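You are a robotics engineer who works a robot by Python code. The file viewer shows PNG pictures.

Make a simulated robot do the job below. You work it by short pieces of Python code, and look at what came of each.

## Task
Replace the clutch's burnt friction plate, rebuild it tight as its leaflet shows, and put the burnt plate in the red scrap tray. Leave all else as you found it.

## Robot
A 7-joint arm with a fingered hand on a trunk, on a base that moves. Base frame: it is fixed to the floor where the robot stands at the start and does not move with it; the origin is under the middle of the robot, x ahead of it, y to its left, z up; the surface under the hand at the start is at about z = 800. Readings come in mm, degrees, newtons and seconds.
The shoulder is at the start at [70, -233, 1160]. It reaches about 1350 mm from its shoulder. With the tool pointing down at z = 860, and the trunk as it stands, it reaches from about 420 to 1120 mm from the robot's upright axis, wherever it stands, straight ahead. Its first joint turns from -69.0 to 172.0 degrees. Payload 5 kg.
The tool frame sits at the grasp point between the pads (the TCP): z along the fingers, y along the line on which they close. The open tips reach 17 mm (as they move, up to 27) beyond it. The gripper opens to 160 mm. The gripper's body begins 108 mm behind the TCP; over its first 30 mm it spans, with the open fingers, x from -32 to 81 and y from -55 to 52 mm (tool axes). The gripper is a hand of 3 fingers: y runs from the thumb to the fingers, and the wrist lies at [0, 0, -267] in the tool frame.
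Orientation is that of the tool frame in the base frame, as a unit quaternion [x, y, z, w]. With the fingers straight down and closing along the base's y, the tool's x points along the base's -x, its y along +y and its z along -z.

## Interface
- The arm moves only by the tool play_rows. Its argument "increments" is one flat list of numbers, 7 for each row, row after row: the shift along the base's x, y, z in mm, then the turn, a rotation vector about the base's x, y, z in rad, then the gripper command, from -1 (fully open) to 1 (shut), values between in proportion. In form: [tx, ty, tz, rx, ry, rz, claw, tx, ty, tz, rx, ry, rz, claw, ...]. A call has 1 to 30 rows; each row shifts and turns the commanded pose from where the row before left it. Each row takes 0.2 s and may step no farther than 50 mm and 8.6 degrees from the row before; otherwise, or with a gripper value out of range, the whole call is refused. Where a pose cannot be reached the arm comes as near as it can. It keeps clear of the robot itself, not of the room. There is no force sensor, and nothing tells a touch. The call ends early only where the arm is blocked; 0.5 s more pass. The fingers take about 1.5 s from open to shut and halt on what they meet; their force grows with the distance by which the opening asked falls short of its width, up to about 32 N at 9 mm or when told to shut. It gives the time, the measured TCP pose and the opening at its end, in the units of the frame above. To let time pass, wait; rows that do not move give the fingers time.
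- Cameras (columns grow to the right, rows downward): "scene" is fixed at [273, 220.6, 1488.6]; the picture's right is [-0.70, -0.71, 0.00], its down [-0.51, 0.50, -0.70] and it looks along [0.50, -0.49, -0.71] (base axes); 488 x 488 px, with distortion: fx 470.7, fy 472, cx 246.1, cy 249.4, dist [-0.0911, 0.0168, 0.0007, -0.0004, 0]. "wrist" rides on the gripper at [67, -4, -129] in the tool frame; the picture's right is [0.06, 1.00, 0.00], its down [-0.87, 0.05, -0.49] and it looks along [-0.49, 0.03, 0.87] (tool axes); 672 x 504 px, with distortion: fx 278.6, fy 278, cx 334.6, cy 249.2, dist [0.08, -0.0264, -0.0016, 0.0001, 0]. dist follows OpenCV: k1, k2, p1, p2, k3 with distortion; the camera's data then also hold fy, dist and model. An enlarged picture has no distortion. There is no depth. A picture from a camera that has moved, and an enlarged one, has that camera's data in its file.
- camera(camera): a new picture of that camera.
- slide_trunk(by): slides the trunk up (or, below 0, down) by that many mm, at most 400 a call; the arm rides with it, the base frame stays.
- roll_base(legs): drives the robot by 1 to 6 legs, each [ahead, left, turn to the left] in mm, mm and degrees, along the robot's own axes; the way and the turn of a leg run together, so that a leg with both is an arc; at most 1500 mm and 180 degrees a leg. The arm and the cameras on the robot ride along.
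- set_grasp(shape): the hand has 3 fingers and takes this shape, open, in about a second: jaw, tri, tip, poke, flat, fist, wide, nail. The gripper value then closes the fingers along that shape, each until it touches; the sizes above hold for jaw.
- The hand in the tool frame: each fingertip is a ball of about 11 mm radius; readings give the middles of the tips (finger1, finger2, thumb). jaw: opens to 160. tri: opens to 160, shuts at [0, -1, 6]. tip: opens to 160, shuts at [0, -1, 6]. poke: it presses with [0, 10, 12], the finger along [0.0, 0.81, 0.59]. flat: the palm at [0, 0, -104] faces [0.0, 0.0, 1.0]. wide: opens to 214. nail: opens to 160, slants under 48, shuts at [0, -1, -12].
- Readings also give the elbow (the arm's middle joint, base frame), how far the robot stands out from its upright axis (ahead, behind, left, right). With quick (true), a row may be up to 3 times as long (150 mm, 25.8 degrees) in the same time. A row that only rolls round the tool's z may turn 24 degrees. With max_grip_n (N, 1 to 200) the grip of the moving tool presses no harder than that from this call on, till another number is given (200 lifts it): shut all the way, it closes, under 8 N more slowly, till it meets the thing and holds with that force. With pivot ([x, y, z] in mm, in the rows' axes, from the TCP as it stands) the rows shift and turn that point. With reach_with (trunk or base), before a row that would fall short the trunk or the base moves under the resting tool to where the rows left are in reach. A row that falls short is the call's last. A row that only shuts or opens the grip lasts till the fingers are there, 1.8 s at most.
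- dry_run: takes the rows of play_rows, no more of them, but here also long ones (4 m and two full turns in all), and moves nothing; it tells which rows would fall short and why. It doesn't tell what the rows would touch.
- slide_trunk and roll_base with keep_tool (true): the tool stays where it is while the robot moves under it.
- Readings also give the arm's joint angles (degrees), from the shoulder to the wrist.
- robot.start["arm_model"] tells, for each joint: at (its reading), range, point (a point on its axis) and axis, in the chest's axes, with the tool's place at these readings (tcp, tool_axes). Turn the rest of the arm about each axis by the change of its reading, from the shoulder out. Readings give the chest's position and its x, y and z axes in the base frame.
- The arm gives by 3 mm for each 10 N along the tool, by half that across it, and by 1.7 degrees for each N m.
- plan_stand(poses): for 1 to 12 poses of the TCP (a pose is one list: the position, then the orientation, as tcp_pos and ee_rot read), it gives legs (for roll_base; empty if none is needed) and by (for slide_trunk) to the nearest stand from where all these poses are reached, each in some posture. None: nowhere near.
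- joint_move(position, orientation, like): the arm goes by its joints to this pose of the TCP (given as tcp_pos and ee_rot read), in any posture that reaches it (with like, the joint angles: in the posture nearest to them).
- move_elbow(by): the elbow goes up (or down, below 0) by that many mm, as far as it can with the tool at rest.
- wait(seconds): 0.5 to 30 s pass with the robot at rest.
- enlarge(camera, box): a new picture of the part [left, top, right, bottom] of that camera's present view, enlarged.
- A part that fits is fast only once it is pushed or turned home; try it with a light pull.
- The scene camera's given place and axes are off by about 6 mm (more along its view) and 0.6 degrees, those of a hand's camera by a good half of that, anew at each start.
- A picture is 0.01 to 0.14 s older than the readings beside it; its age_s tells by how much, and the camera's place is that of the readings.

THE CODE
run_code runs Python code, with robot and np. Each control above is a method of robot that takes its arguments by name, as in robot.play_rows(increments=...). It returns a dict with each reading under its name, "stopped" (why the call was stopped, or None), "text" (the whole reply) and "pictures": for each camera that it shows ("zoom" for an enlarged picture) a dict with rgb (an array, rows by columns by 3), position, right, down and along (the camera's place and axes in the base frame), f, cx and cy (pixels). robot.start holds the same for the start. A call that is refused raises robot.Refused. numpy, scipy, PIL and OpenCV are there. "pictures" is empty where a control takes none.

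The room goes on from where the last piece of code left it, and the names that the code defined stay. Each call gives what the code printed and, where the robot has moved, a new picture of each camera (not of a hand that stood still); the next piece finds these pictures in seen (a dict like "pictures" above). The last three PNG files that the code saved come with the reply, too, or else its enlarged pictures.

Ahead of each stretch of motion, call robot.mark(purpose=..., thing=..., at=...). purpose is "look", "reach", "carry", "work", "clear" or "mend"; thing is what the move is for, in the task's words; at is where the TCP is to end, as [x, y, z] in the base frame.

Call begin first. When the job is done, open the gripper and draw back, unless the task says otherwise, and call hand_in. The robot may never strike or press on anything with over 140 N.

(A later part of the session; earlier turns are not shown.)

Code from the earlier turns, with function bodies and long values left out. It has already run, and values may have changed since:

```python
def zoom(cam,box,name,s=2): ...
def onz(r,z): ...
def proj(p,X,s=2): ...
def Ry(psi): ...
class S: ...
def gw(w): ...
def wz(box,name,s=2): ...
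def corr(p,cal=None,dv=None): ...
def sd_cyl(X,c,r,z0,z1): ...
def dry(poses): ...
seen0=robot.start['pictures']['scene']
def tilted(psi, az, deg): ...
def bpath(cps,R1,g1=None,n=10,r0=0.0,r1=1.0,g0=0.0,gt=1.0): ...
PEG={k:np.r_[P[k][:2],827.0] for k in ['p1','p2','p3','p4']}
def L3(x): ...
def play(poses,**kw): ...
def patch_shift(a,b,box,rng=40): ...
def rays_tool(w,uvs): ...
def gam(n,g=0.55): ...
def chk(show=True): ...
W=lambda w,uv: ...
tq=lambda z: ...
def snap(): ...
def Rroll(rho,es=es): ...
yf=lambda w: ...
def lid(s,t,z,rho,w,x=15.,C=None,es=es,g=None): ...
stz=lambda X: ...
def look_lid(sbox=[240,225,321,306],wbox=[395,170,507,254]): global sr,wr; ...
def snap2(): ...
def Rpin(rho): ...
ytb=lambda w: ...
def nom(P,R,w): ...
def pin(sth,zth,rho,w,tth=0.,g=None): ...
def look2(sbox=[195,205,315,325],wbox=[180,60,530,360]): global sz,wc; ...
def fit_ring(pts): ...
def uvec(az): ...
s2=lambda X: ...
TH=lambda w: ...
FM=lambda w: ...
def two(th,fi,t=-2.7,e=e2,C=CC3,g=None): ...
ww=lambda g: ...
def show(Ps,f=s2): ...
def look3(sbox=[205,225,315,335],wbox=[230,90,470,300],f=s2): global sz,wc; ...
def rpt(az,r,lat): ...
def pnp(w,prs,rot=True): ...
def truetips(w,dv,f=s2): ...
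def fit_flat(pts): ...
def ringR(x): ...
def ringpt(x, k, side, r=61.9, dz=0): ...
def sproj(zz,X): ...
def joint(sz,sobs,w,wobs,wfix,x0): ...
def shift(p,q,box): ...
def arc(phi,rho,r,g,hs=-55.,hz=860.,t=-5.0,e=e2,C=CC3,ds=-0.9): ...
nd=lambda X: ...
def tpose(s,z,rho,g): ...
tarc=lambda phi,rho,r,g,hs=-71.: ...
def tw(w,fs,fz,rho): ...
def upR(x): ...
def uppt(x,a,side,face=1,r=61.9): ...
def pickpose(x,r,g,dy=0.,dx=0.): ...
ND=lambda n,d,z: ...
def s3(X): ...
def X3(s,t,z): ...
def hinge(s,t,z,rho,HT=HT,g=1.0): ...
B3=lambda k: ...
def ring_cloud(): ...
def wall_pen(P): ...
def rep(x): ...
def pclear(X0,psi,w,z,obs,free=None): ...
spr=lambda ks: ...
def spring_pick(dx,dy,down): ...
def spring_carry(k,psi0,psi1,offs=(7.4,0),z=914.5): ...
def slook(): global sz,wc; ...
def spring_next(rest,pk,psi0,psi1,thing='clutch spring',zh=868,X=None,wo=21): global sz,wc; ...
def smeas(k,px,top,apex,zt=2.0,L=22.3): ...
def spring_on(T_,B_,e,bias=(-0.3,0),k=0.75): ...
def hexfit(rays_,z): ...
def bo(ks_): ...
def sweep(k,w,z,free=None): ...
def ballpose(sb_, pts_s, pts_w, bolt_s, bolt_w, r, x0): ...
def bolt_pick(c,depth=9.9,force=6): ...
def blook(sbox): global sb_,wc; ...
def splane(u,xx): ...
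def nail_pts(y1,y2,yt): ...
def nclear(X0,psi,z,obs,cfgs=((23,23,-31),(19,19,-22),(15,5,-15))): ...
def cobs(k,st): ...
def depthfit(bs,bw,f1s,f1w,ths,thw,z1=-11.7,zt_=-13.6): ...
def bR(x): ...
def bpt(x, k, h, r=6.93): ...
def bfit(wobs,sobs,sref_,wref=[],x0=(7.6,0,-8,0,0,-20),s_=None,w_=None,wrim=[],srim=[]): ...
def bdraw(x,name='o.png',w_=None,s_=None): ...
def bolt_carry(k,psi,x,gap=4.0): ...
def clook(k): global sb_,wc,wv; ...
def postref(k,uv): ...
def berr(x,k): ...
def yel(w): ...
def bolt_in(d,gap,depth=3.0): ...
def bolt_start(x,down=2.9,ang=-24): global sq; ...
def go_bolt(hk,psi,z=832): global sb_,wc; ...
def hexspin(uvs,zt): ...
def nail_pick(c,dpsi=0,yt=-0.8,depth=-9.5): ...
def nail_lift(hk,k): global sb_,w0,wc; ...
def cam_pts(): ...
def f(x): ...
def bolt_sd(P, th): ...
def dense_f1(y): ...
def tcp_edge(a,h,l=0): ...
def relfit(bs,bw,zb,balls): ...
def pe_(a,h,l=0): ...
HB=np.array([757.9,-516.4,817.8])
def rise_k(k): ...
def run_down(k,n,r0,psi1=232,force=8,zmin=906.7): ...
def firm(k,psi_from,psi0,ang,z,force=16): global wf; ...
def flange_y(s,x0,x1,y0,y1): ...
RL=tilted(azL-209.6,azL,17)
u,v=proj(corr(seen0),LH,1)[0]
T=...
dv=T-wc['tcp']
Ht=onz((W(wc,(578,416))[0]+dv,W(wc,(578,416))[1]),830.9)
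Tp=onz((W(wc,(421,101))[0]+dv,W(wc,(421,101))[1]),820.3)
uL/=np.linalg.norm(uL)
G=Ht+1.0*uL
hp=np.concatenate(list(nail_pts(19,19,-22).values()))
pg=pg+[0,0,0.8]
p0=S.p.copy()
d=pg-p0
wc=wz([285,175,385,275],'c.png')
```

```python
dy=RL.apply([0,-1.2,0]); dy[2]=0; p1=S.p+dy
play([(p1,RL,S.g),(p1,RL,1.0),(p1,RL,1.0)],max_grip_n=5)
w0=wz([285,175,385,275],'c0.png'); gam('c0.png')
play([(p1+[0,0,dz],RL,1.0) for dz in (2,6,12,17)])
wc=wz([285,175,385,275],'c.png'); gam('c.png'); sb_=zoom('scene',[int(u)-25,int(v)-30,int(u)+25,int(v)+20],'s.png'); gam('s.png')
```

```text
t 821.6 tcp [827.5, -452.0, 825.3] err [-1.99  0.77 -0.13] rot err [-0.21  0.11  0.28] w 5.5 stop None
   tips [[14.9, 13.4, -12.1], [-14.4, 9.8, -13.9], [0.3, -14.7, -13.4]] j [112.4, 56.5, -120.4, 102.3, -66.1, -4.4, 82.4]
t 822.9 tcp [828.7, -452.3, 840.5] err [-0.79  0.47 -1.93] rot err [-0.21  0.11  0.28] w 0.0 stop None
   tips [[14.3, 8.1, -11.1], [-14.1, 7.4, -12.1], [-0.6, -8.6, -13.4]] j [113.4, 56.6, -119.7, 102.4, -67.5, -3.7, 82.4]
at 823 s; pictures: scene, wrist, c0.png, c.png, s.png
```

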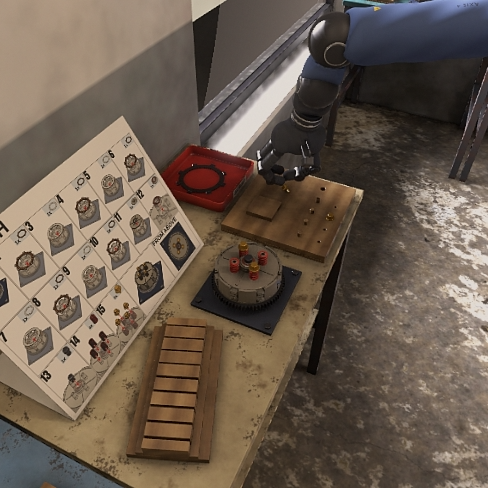

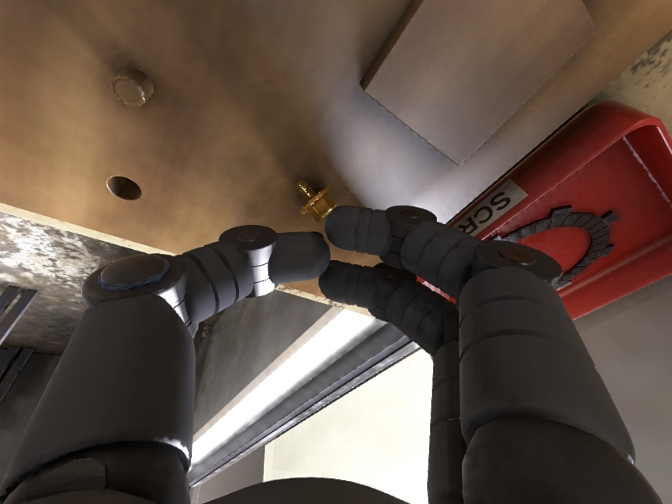

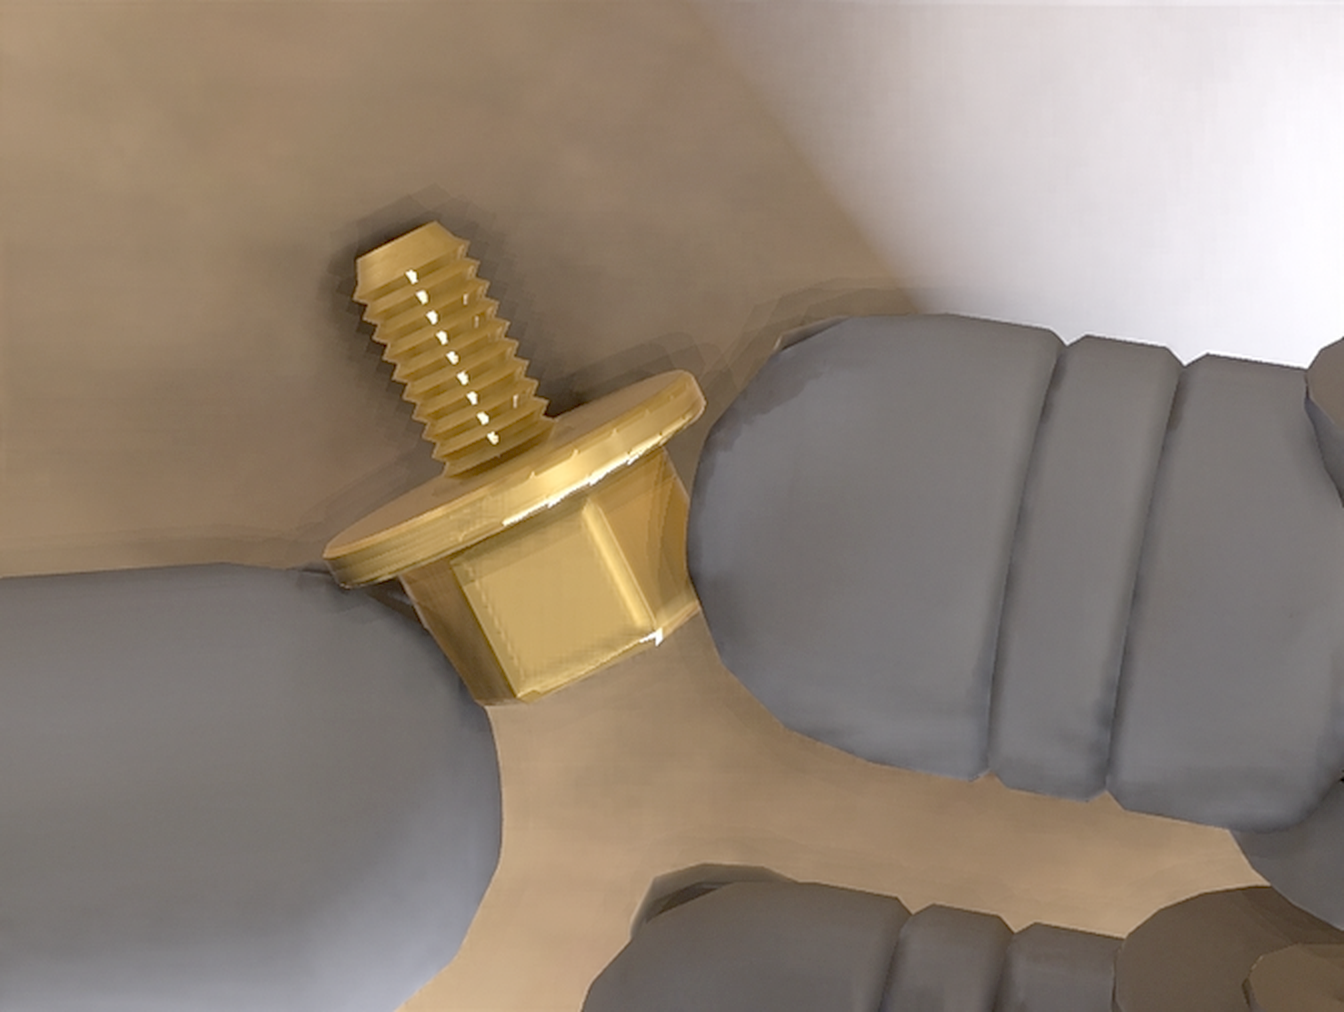

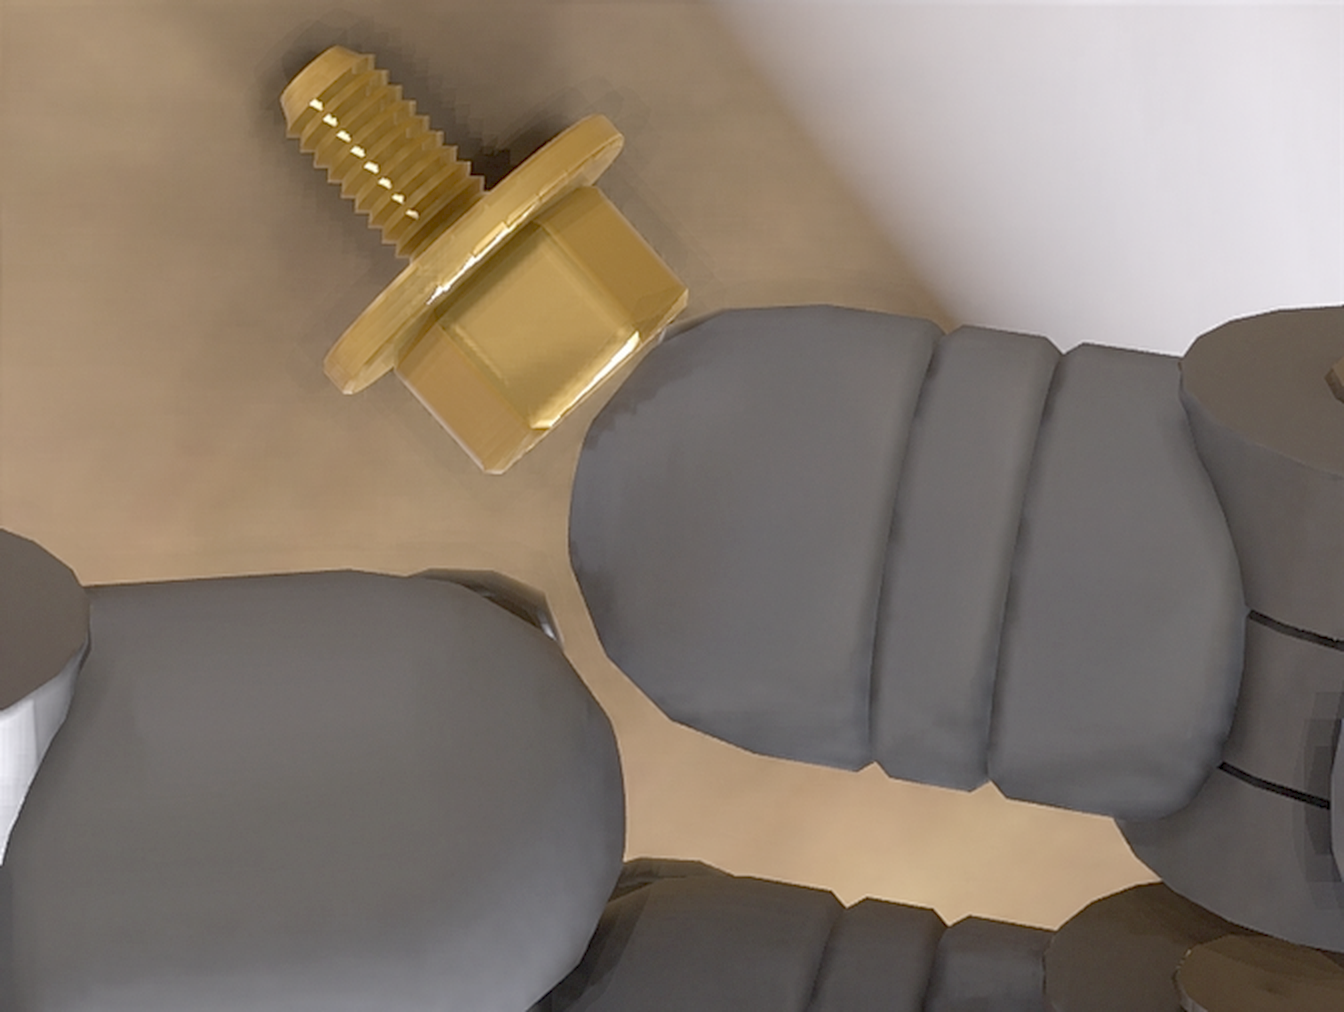

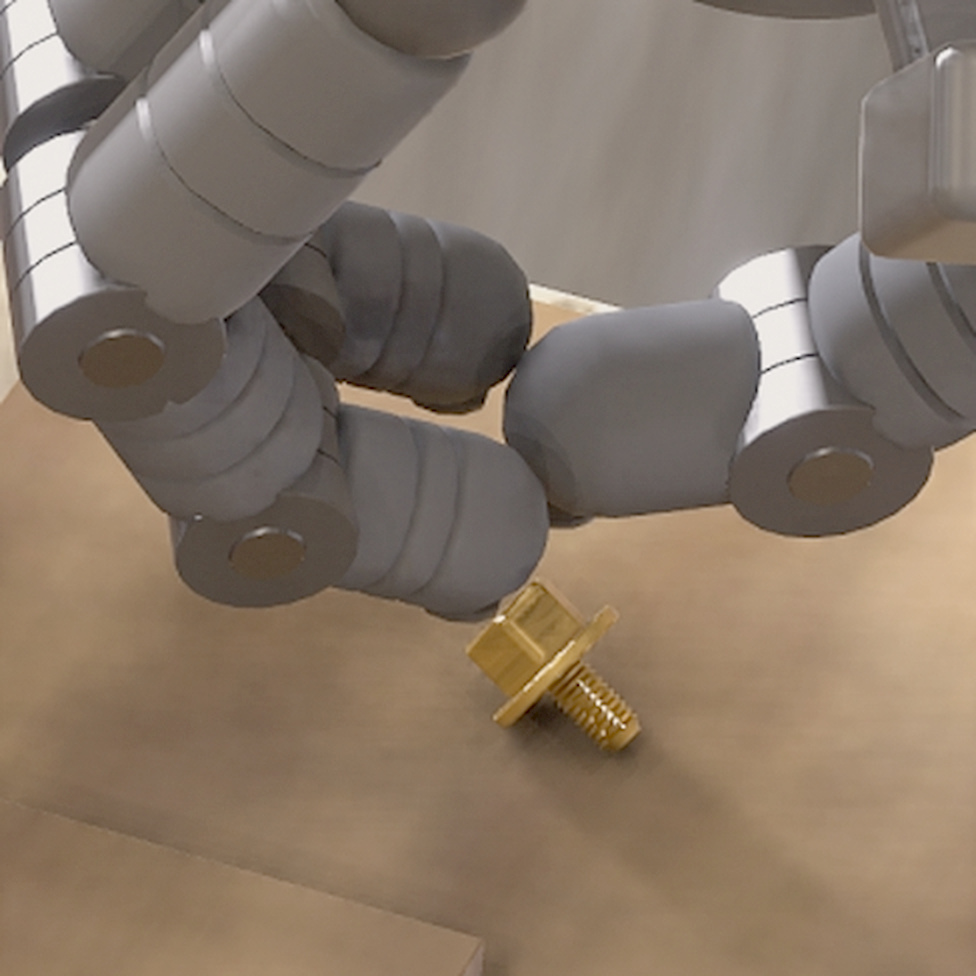

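```python
T,Bw,x=relfit((554,667),(474,254),826.3,[(np.array([-0.3,-9,-13.4]),11.9,[(503,410),(520,360),(560,325)],[(626,815),(612,725),(590,935),(530,1005)]),(np.array([14.6,7.5,-11.5]),10.2,[(548,520),(535,470),(525,570)],[(568,540),(583,440),(670,718)])])
dv=T-wc['tcp']
Ht=onz((W(wc,(592,385))[0]+dv,W(wc,(592,385))[1]),830.9); Tp=onz((W(wc,(308,72))[0]+dv,W(wc,(308,72))[1]),820.3)
azL=np.degrees(np.arctan2(*(Tp-Ht)[[1,0]]))%360
print(Ht,Tp,np.linalg.norm(Ht-Tp),azL)
uL=(Tp-Ht)*[1,1,0]; uL/=np.linalg.norm(uL)
RL=Ry(azL-180-25)   # pinch line at the hex: (15,33) in the tool
G=Ht+1.4*uL; G[2]=817.8+14.2
pg=G-RL.apply([7.6,-0.8,-12.7])-(T-S.p); print(pg,S.p,RL.inv().apply(uL))
hp=np.concatenate(list(nail_pts(19,19,-20).values())); print('lowest',(RL.apply(hp)+pg+(T-S.p))[:,2].min()-817.8)
robot.mark(purpose='mend',thing='clutch bolt',at=L3(pg))
p0=S.p.copy(); hv=pg+[0,0,22]
Pq=bpath([p0+[0,0,4],hv+[0,0,3],hv],RL,gw(17),n=5,gt=0.4)
Pq+=[(pg+[0,0,dz],RL,gw(17)) for dz in (15,7,2.5)]
play(Pq)
wc=wz([285,175,385,275],'c.png'); gam('c.png'); sb_=zoom('scene',[int(u)-25,int(v)-30,int(u)+25,int(v)+20],'s.png'); gam('s.png')
```

```text
[145.42   0.5   -9.98 -13.25  14.76   8.93 -11.42] [-0.09 -0.11 -0.19  0.1   0.06  0.04  0.04  0.4  -0.2   0.1   0.06 -0.   -0.41  0.05  0.29 -0.23  0.08  0.29  0.05]
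T [ 829.3 -452.2  841.3] T-cmd [-0.2  0.6 -1.1] Bw [ 813.1 -446.1  826.3]
[ 820.47 -444.52  830.9 ] [ 802.73 -448.13  820.3 ] 20.98532939584775 191.49620353131633
[ 826.91 -446.39  820.39] [ 829.49 -452.77  842.43] [ 0.91 -0.42  0.  ]
lowest -0.2592735334945928
t 824.9 tcp [827.1, -446.5, 822.4] err [ 0.19 -0.11 -0.49] rot err [0.01 0.11 0.41] w 15.4 stop None
   tips [[15.6, 19.3, -11.7], [-15.1, 19.6, -11.7], [-0.3, -19.9, -13.4]] j [112.1, 48.1, -123.0, 89.3, -74.1, 14.4, 52.3]
at 825 s; pictures: scene, wrist, c.png, s.png
```

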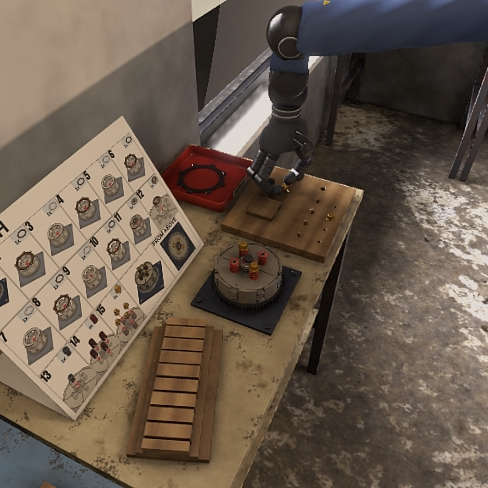

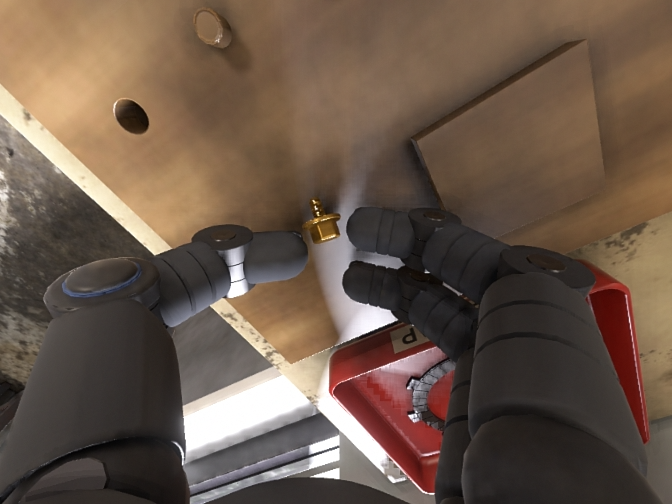

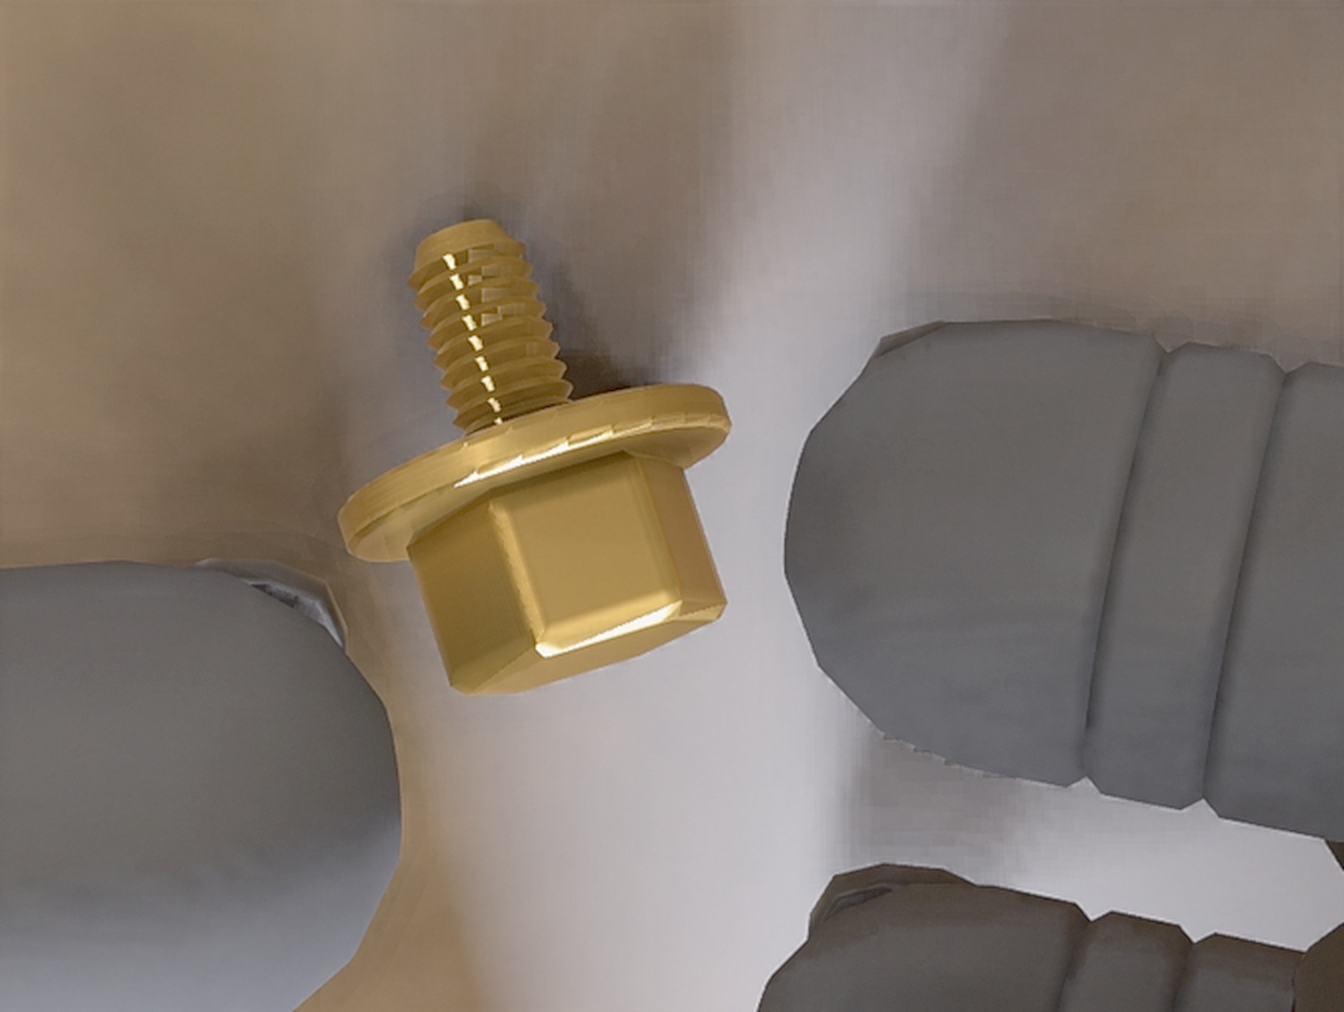

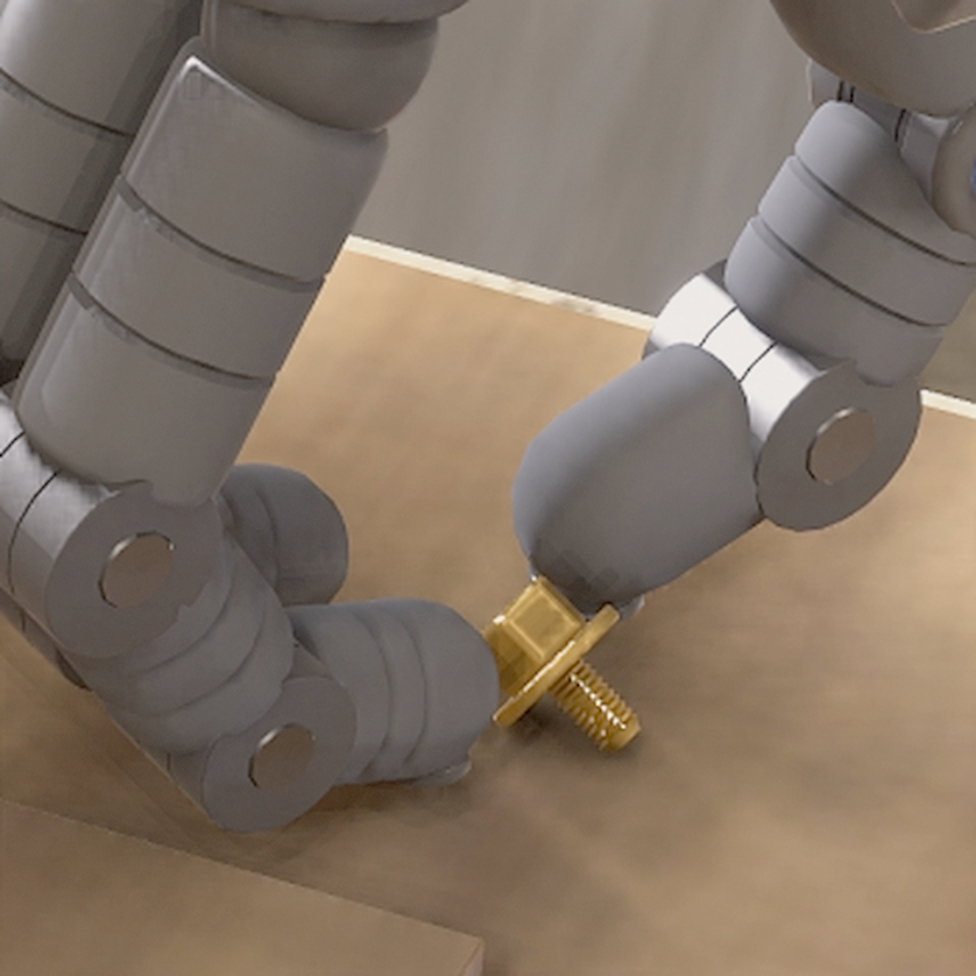

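```python
T,Bw,x=relfit((555,667),(535,470),826.3,[(np.array([0,-20,-13.4]),11.9,[(513,500),(530,445),(525,555)],[(402,820),(388,712),(360,945)]),(np.array([15.3,19.3,-11.7]),10.2,[(499,690),(485,640),(440,603),(482,740)],[(784,565),(805,440),(882,735)])])
dv=T-wc['tcp']
Ht=onz((W(wc,(590,655))[0]+dv,W(wc,(590,655))[1]),830.9); Tp=onz((W(wc,(460,240))[0]+dv,W(wc,(460,240))[1]),820.3)
ti=lambda X: wc['Rt'].inv().apply(X-T)
print('head top in tool',np.round(ti(Ht),2),'tip',np.round(ti(Tp),2),'len',np.linalg.norm(Ht-Tp),'tcp above board',T[2]-817.8)
# flange-size depth check
o,d0=W(wc,(341,535));o,d1=W(wc,(730,405)); print(9.45/np.tan(np.arccos(d0@d1)/2),x[0])
```

```text
[133.6    0.47 -20.39 -13.38  15.38  18.38 -11.68] [-0.23 -0.12  0.04  0.02  0.    0.21  0.24 -0.08  0.01  0.14 -0.04 -0.04  0.24 -0.14 -0.15  0.3   0.04 -0.18  0.01]
T [ 827.8 -446.5  821.1] T-cmd [ 0.9 -0.1 -1.8] Bw [ 813.  -446.1  826.3]
head top in tool [ 7.32 -0.06 -9.82] tip [23.47 -7.2   0.82] len 20.618746628922455 tcp above board 3.265214723358895
131.03831033286718 133.60304402703653
at 825 s; pictures: none, as the robot has not moved
```

```python
p1=S.p+RL.apply([0.9,0.4,0])+[0,0,-2.1]
play([(p1,RL,S.g),(p1,RL,S.g),(p1,RL,1.0),(p1,RL,1.0)],max_grip_n=6)
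w0=wz([285,175,385,275],'c0.png'); gam('c0.png')
play([(p1+[0,0,dz],RL,1.0) for dz in (1,2.5,5)])
wc=wz([285,175,385,275],'c.png'); gam('c.png'); sb_=zoom('scene',[int(u)-25,int(v)-30,int(u)+25,int(v)+20],'s.png'); gam('s.png')
```

```text
t 826.4 tcp [826.7, -446.1, 819.7] err [ 0.57 -0.31 -1.09] rot err [0.01 0.11 0.29] w 4.0 stop None
   tips [[15.9, 13.3, -12.2], [-15.1, 7.8, -12.5], [0.3, -14.3, -13.7]] j [112.4, 47.9, -124.0, 89.5, -73.2, 14.6, 52.6]
t 827.3 tcp [824.7, -444.8, 825.2] err [-1.43  0.99 -0.59] rot err [-0.11  0.01  0.29] w 2.4 stop None
   tips [[14.4, 12.6, -10.7], [-14.3, 8.8, -13.6], [0.5, -13.7, -13.9]] j [112.7, 48.0, -123.8, 89.7, -73.6, 14.7, 52.7]
at 827 s; pictures: scene, wrist, c0.png, c.png, s.png
```

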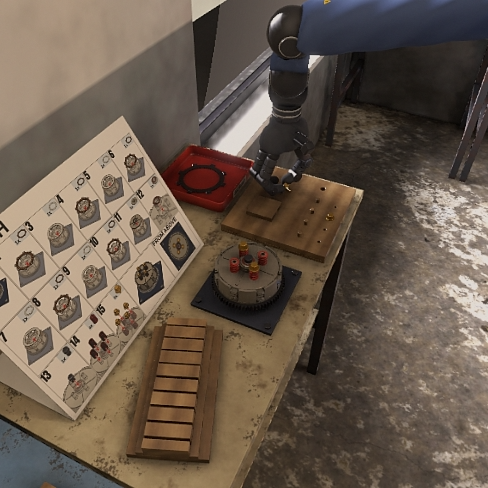

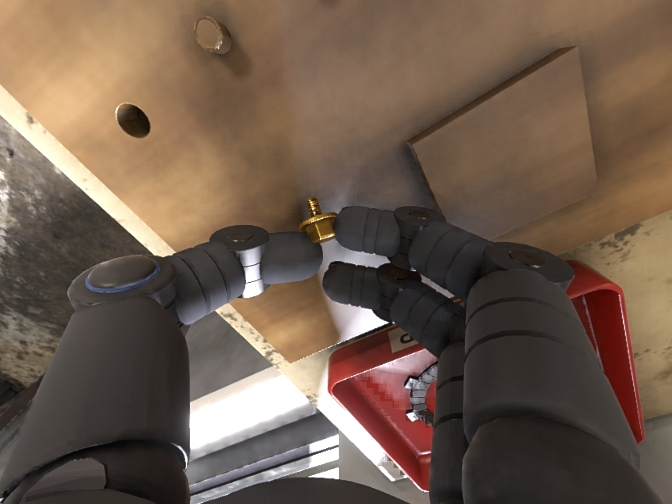

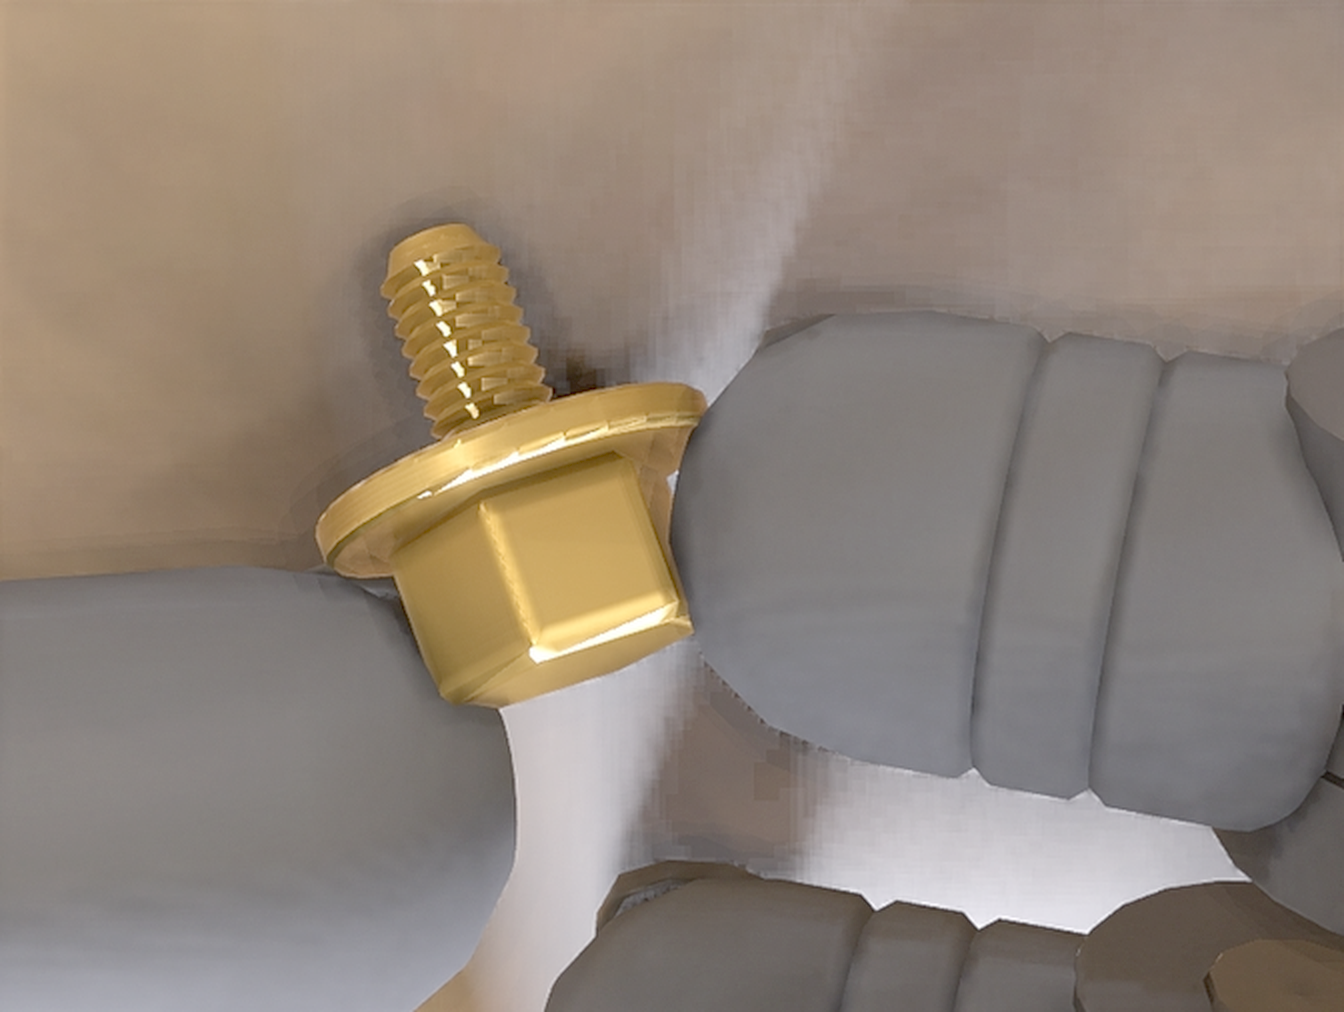

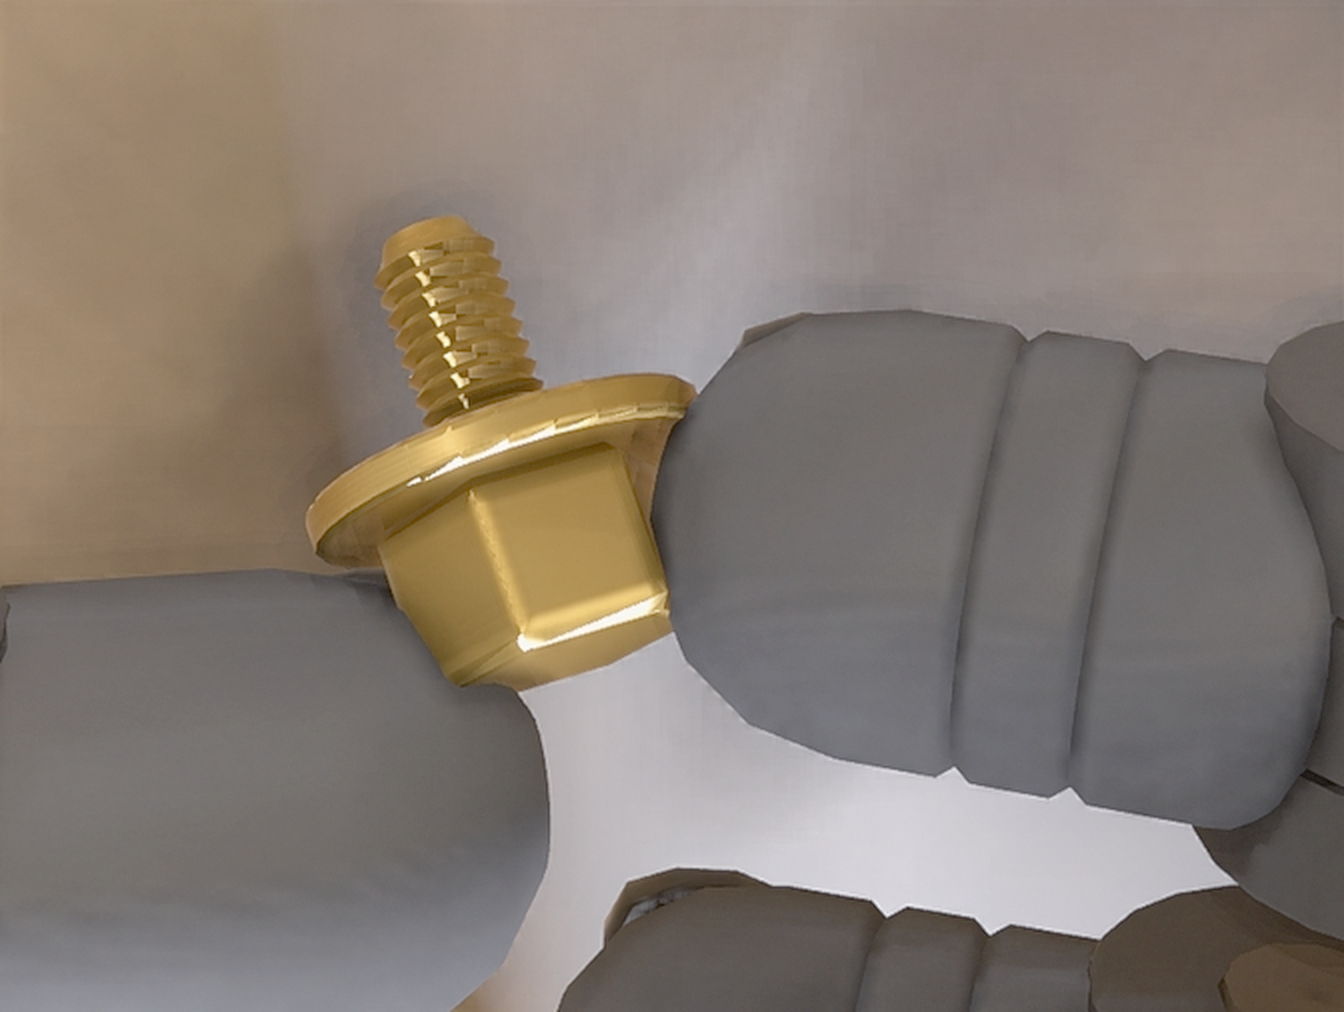

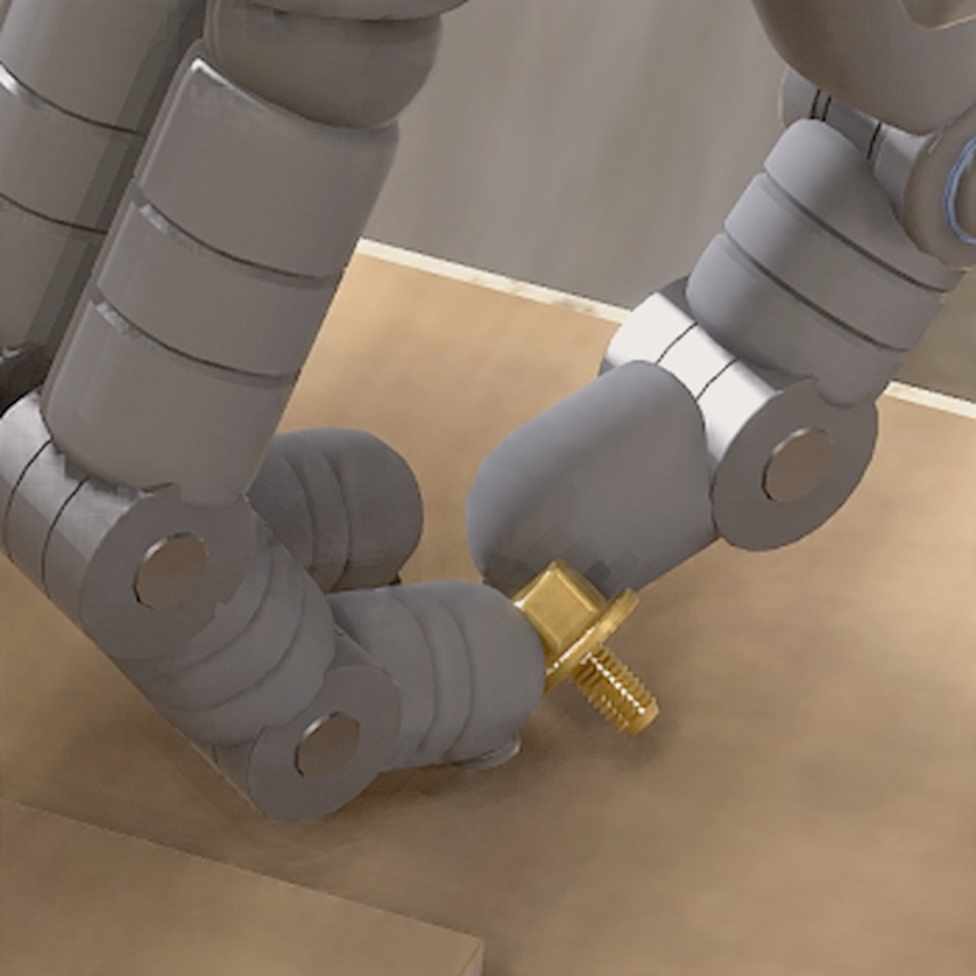

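```python
w1=wc; wc=wz([285,175,385,275],'c.png'); print('creep',patch_shift(w1,wc,(330,210,680,660),rng=30))
T,Bw,x=relfit((591,641),(503,463),830.0,[(np.array([0.3,-13.7,-13.7]),11.9,[(468,520),(485,463),(480,575)],[(550,820),(535,720),(505,965)]),(np.array([14.8,12.3,-11.3]),10.2,[(546,665),(532,620),(490,585),(528,720)],[(650,520),(690,410),(748,722)])])
dv=T-wc['tcp']; ti=lambda X: wc['Rt'].inv().apply(X-T)
Fc=ti(Bw); o,d=rays_tool(wc,[(428,238)])[0]; b=(Fc-o)@d; c=np.linalg.norm(Fc-o)**2-11.8**2; Tt=o+d*(b+np.sqrt(max(b*b-c,0)))
At=(Tt-Fc)/11.8; print('flange',Fc,'tip',Tt,'axis',At,np.degrees(np.arcsin(At[2])))
hp=np.concatenate(list(nail_pts(12.5,8.5,-13.8).values())+list(nail_pts(19,19,-21).values()))
for azt in (0,-12,-24):
    for L in (25,30,35,40,45):
        R=tilted(0,180-azt,L); a=R.apply(At)
        print(azt,L,'steep',round(np.degrees(np.arcsin(-a[2]))),'tip below hand',round(R.apply(hp)[:,2].min()-R.apply(Tt)[2],1))
```

```text
creep (0, 0, 1.0)
[127.49  -0.25 -13.18 -13.46  14.69  12.6  -11.61] [ 0.02  0.15  0.33 -0.24 -0.   -0.14 -0.28  0.1   0.17 -0.07  0.03  0.23 -0.27  0.07  0.13 -0.29 -0.06  0.06 -0.22]
T [ 828.1 -448.8  819.2] T-cmd [ 1.9 -3.  -6.6] Bw [ 810.3 -449.1  830. ]
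flange [ 17.26  -4.38 -10.73] tip [24.66 -8.48 -2.5 ] axis [ 0.63 -0.35  0.7 ] 44.20467243349458
0 25 steep 64 tip below hand -1.5
0 30 steep 67 tip below hand -1.1
0 35 steep 69 tip below hand -0.7
0 40 steep 70 tip below hand -0.2
0 45 steep 69 tip below hand 0.2
-12 25 steep 67 tip below hand 0.1
-12 30 steep 71 tip below hand 0.9
-12 35 steep 75 tip below hand 1.7
-12 40 steep 77 tip below hand 2.4
-12 45 steep 78 tip below hand 3.1
-24 25 steep 69 tip below hand 1.6
-24 30 steep 74 tip below hand 2.6
-24 35 steep 79 tip below hand 3.4
-24 40 steep 83 tip below hand 2.8
-24 45 steep 86 tip below hand 2.0
at 827 s; pictures: c.png
```

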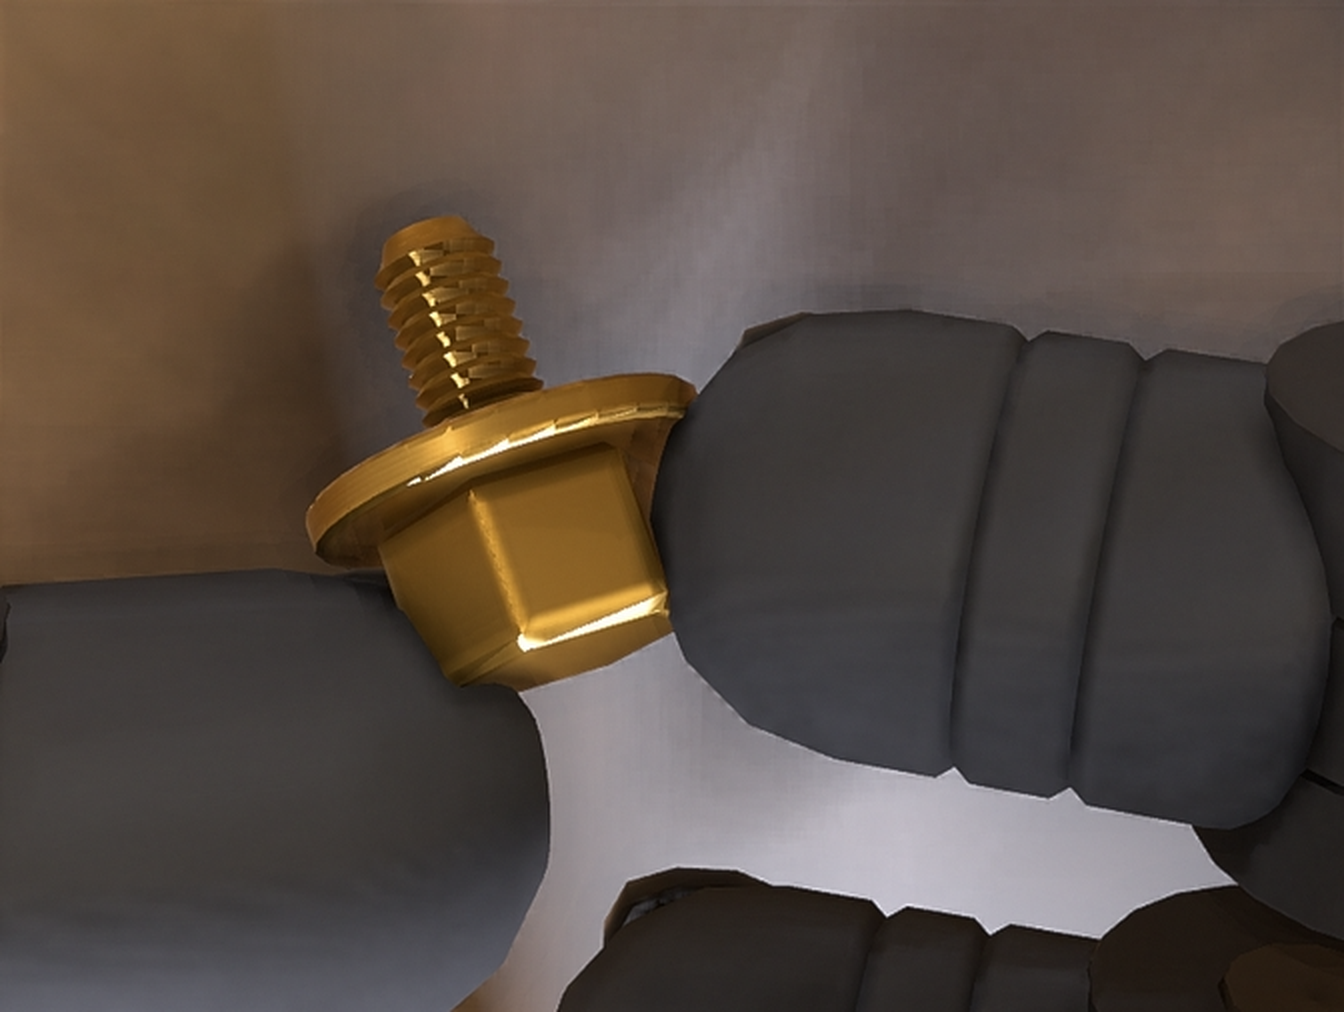

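```python
Tt=np.array([23.5,-8.5,-1.5]); At=np.array([0.77,-0.35,0.53]); At/=np.linalg.norm(At)
psiL=azL-205; Rend=tilted(psiL,180+psiL+20,36); a=Rend.apply(At); uh=a*[1,1,0]; uh/=np.linalg.norm(uh)
print('steep',np.degrees(np.arcsin(-a[2])),'az',np.degrees(np.arctan2(a[1],a[0])))
pend=HB+1.8*uh-Rend.apply(Tt)+[0,0,2.2]; hv=pend+[0,0,8]
p0=S.p.copy()
Pq=bpath([p0+[0,0,12],hv+[25,25,10],hv+[0,0,8],hv],Rend,n=12,r0=0.1,r1=0.9)
for p,R,g in Pq:
    X=R.apply(np.r_[hp,[Tt]])+p-[0,0,2.2]; print(np.round(p,1),round(X[:,2].min()-817.8,1),round(min(sd_cyl(X,PEG[k][:2],4.6,817,827).min() for k in PEG),1))
print('camera',pend+Rend.apply([92,-4,-120]))
dry(Pq)
robot.mark(purpose='mend',thing='clutch bolt',at=L3(pend))
play(Pq)
u,v=proj(corr(seen0),HB+[0,0,10],1)[0]
wc=wz([265,150,385,270],'c.png'); gam('c.png'); sb_=zoom('scene',[int(u)-22,int(v)-25,int(u)+22,int(v)+19],'s.png'); gam('s.png')
```

```text
steep 67.84330064073792 az -163.4777791260107
[ 825.8 -446.3  828. ] 6.2 62.3
[ 824.5 -448.7  831.2] 9.1 60.3
[ 821.4 -453.9  835. ] 12.3 56.1
[ 816.4 -462.1  839. ] 15.3 50.0
[ 809.6 -472.5  842.6] 17.9 43.7
[ 801.8 -483.7  845.3] 19.0 39.2
[ 794.  -494.3  846.8] 18.6 33.8
[ 787.2 -503.   847. ] 16.9 29.5
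[ 782.  -509.2  846.1] 14.5 26.1
[ 778.9 -512.8  844.5] 11.8 22.5
[ 777.4 -514.3  842.8] 9.4 20.2
[ 777.1 -514.6  841.5] 8.0 19.2
camera [ 633.34 -503.06  878.94]
every row is in reach
fingertips at the last pose, as now bent (base frame): [[760.0, -499.0, 844.0], [782.0, -510.0, 862.0], [766.0, -528.0, 850.0]]
t 830.0 tcp [777.4, -514.5, 840.5] err [ 0.26  0.07 -0.98] rot err [-0.19 -0.01 -0.09] w 2.4 stop None
   tips [[15.3, 13.1, -11.7], [-14.3, 8.8, -13.6], [-0.3, -12.6, -13.7]] j [115.5, 77.4, -122.5, 115.6, -49.3, -16.4, 46.0]
at 830 s; pictures: scene, wrist, c.png, s.png
```

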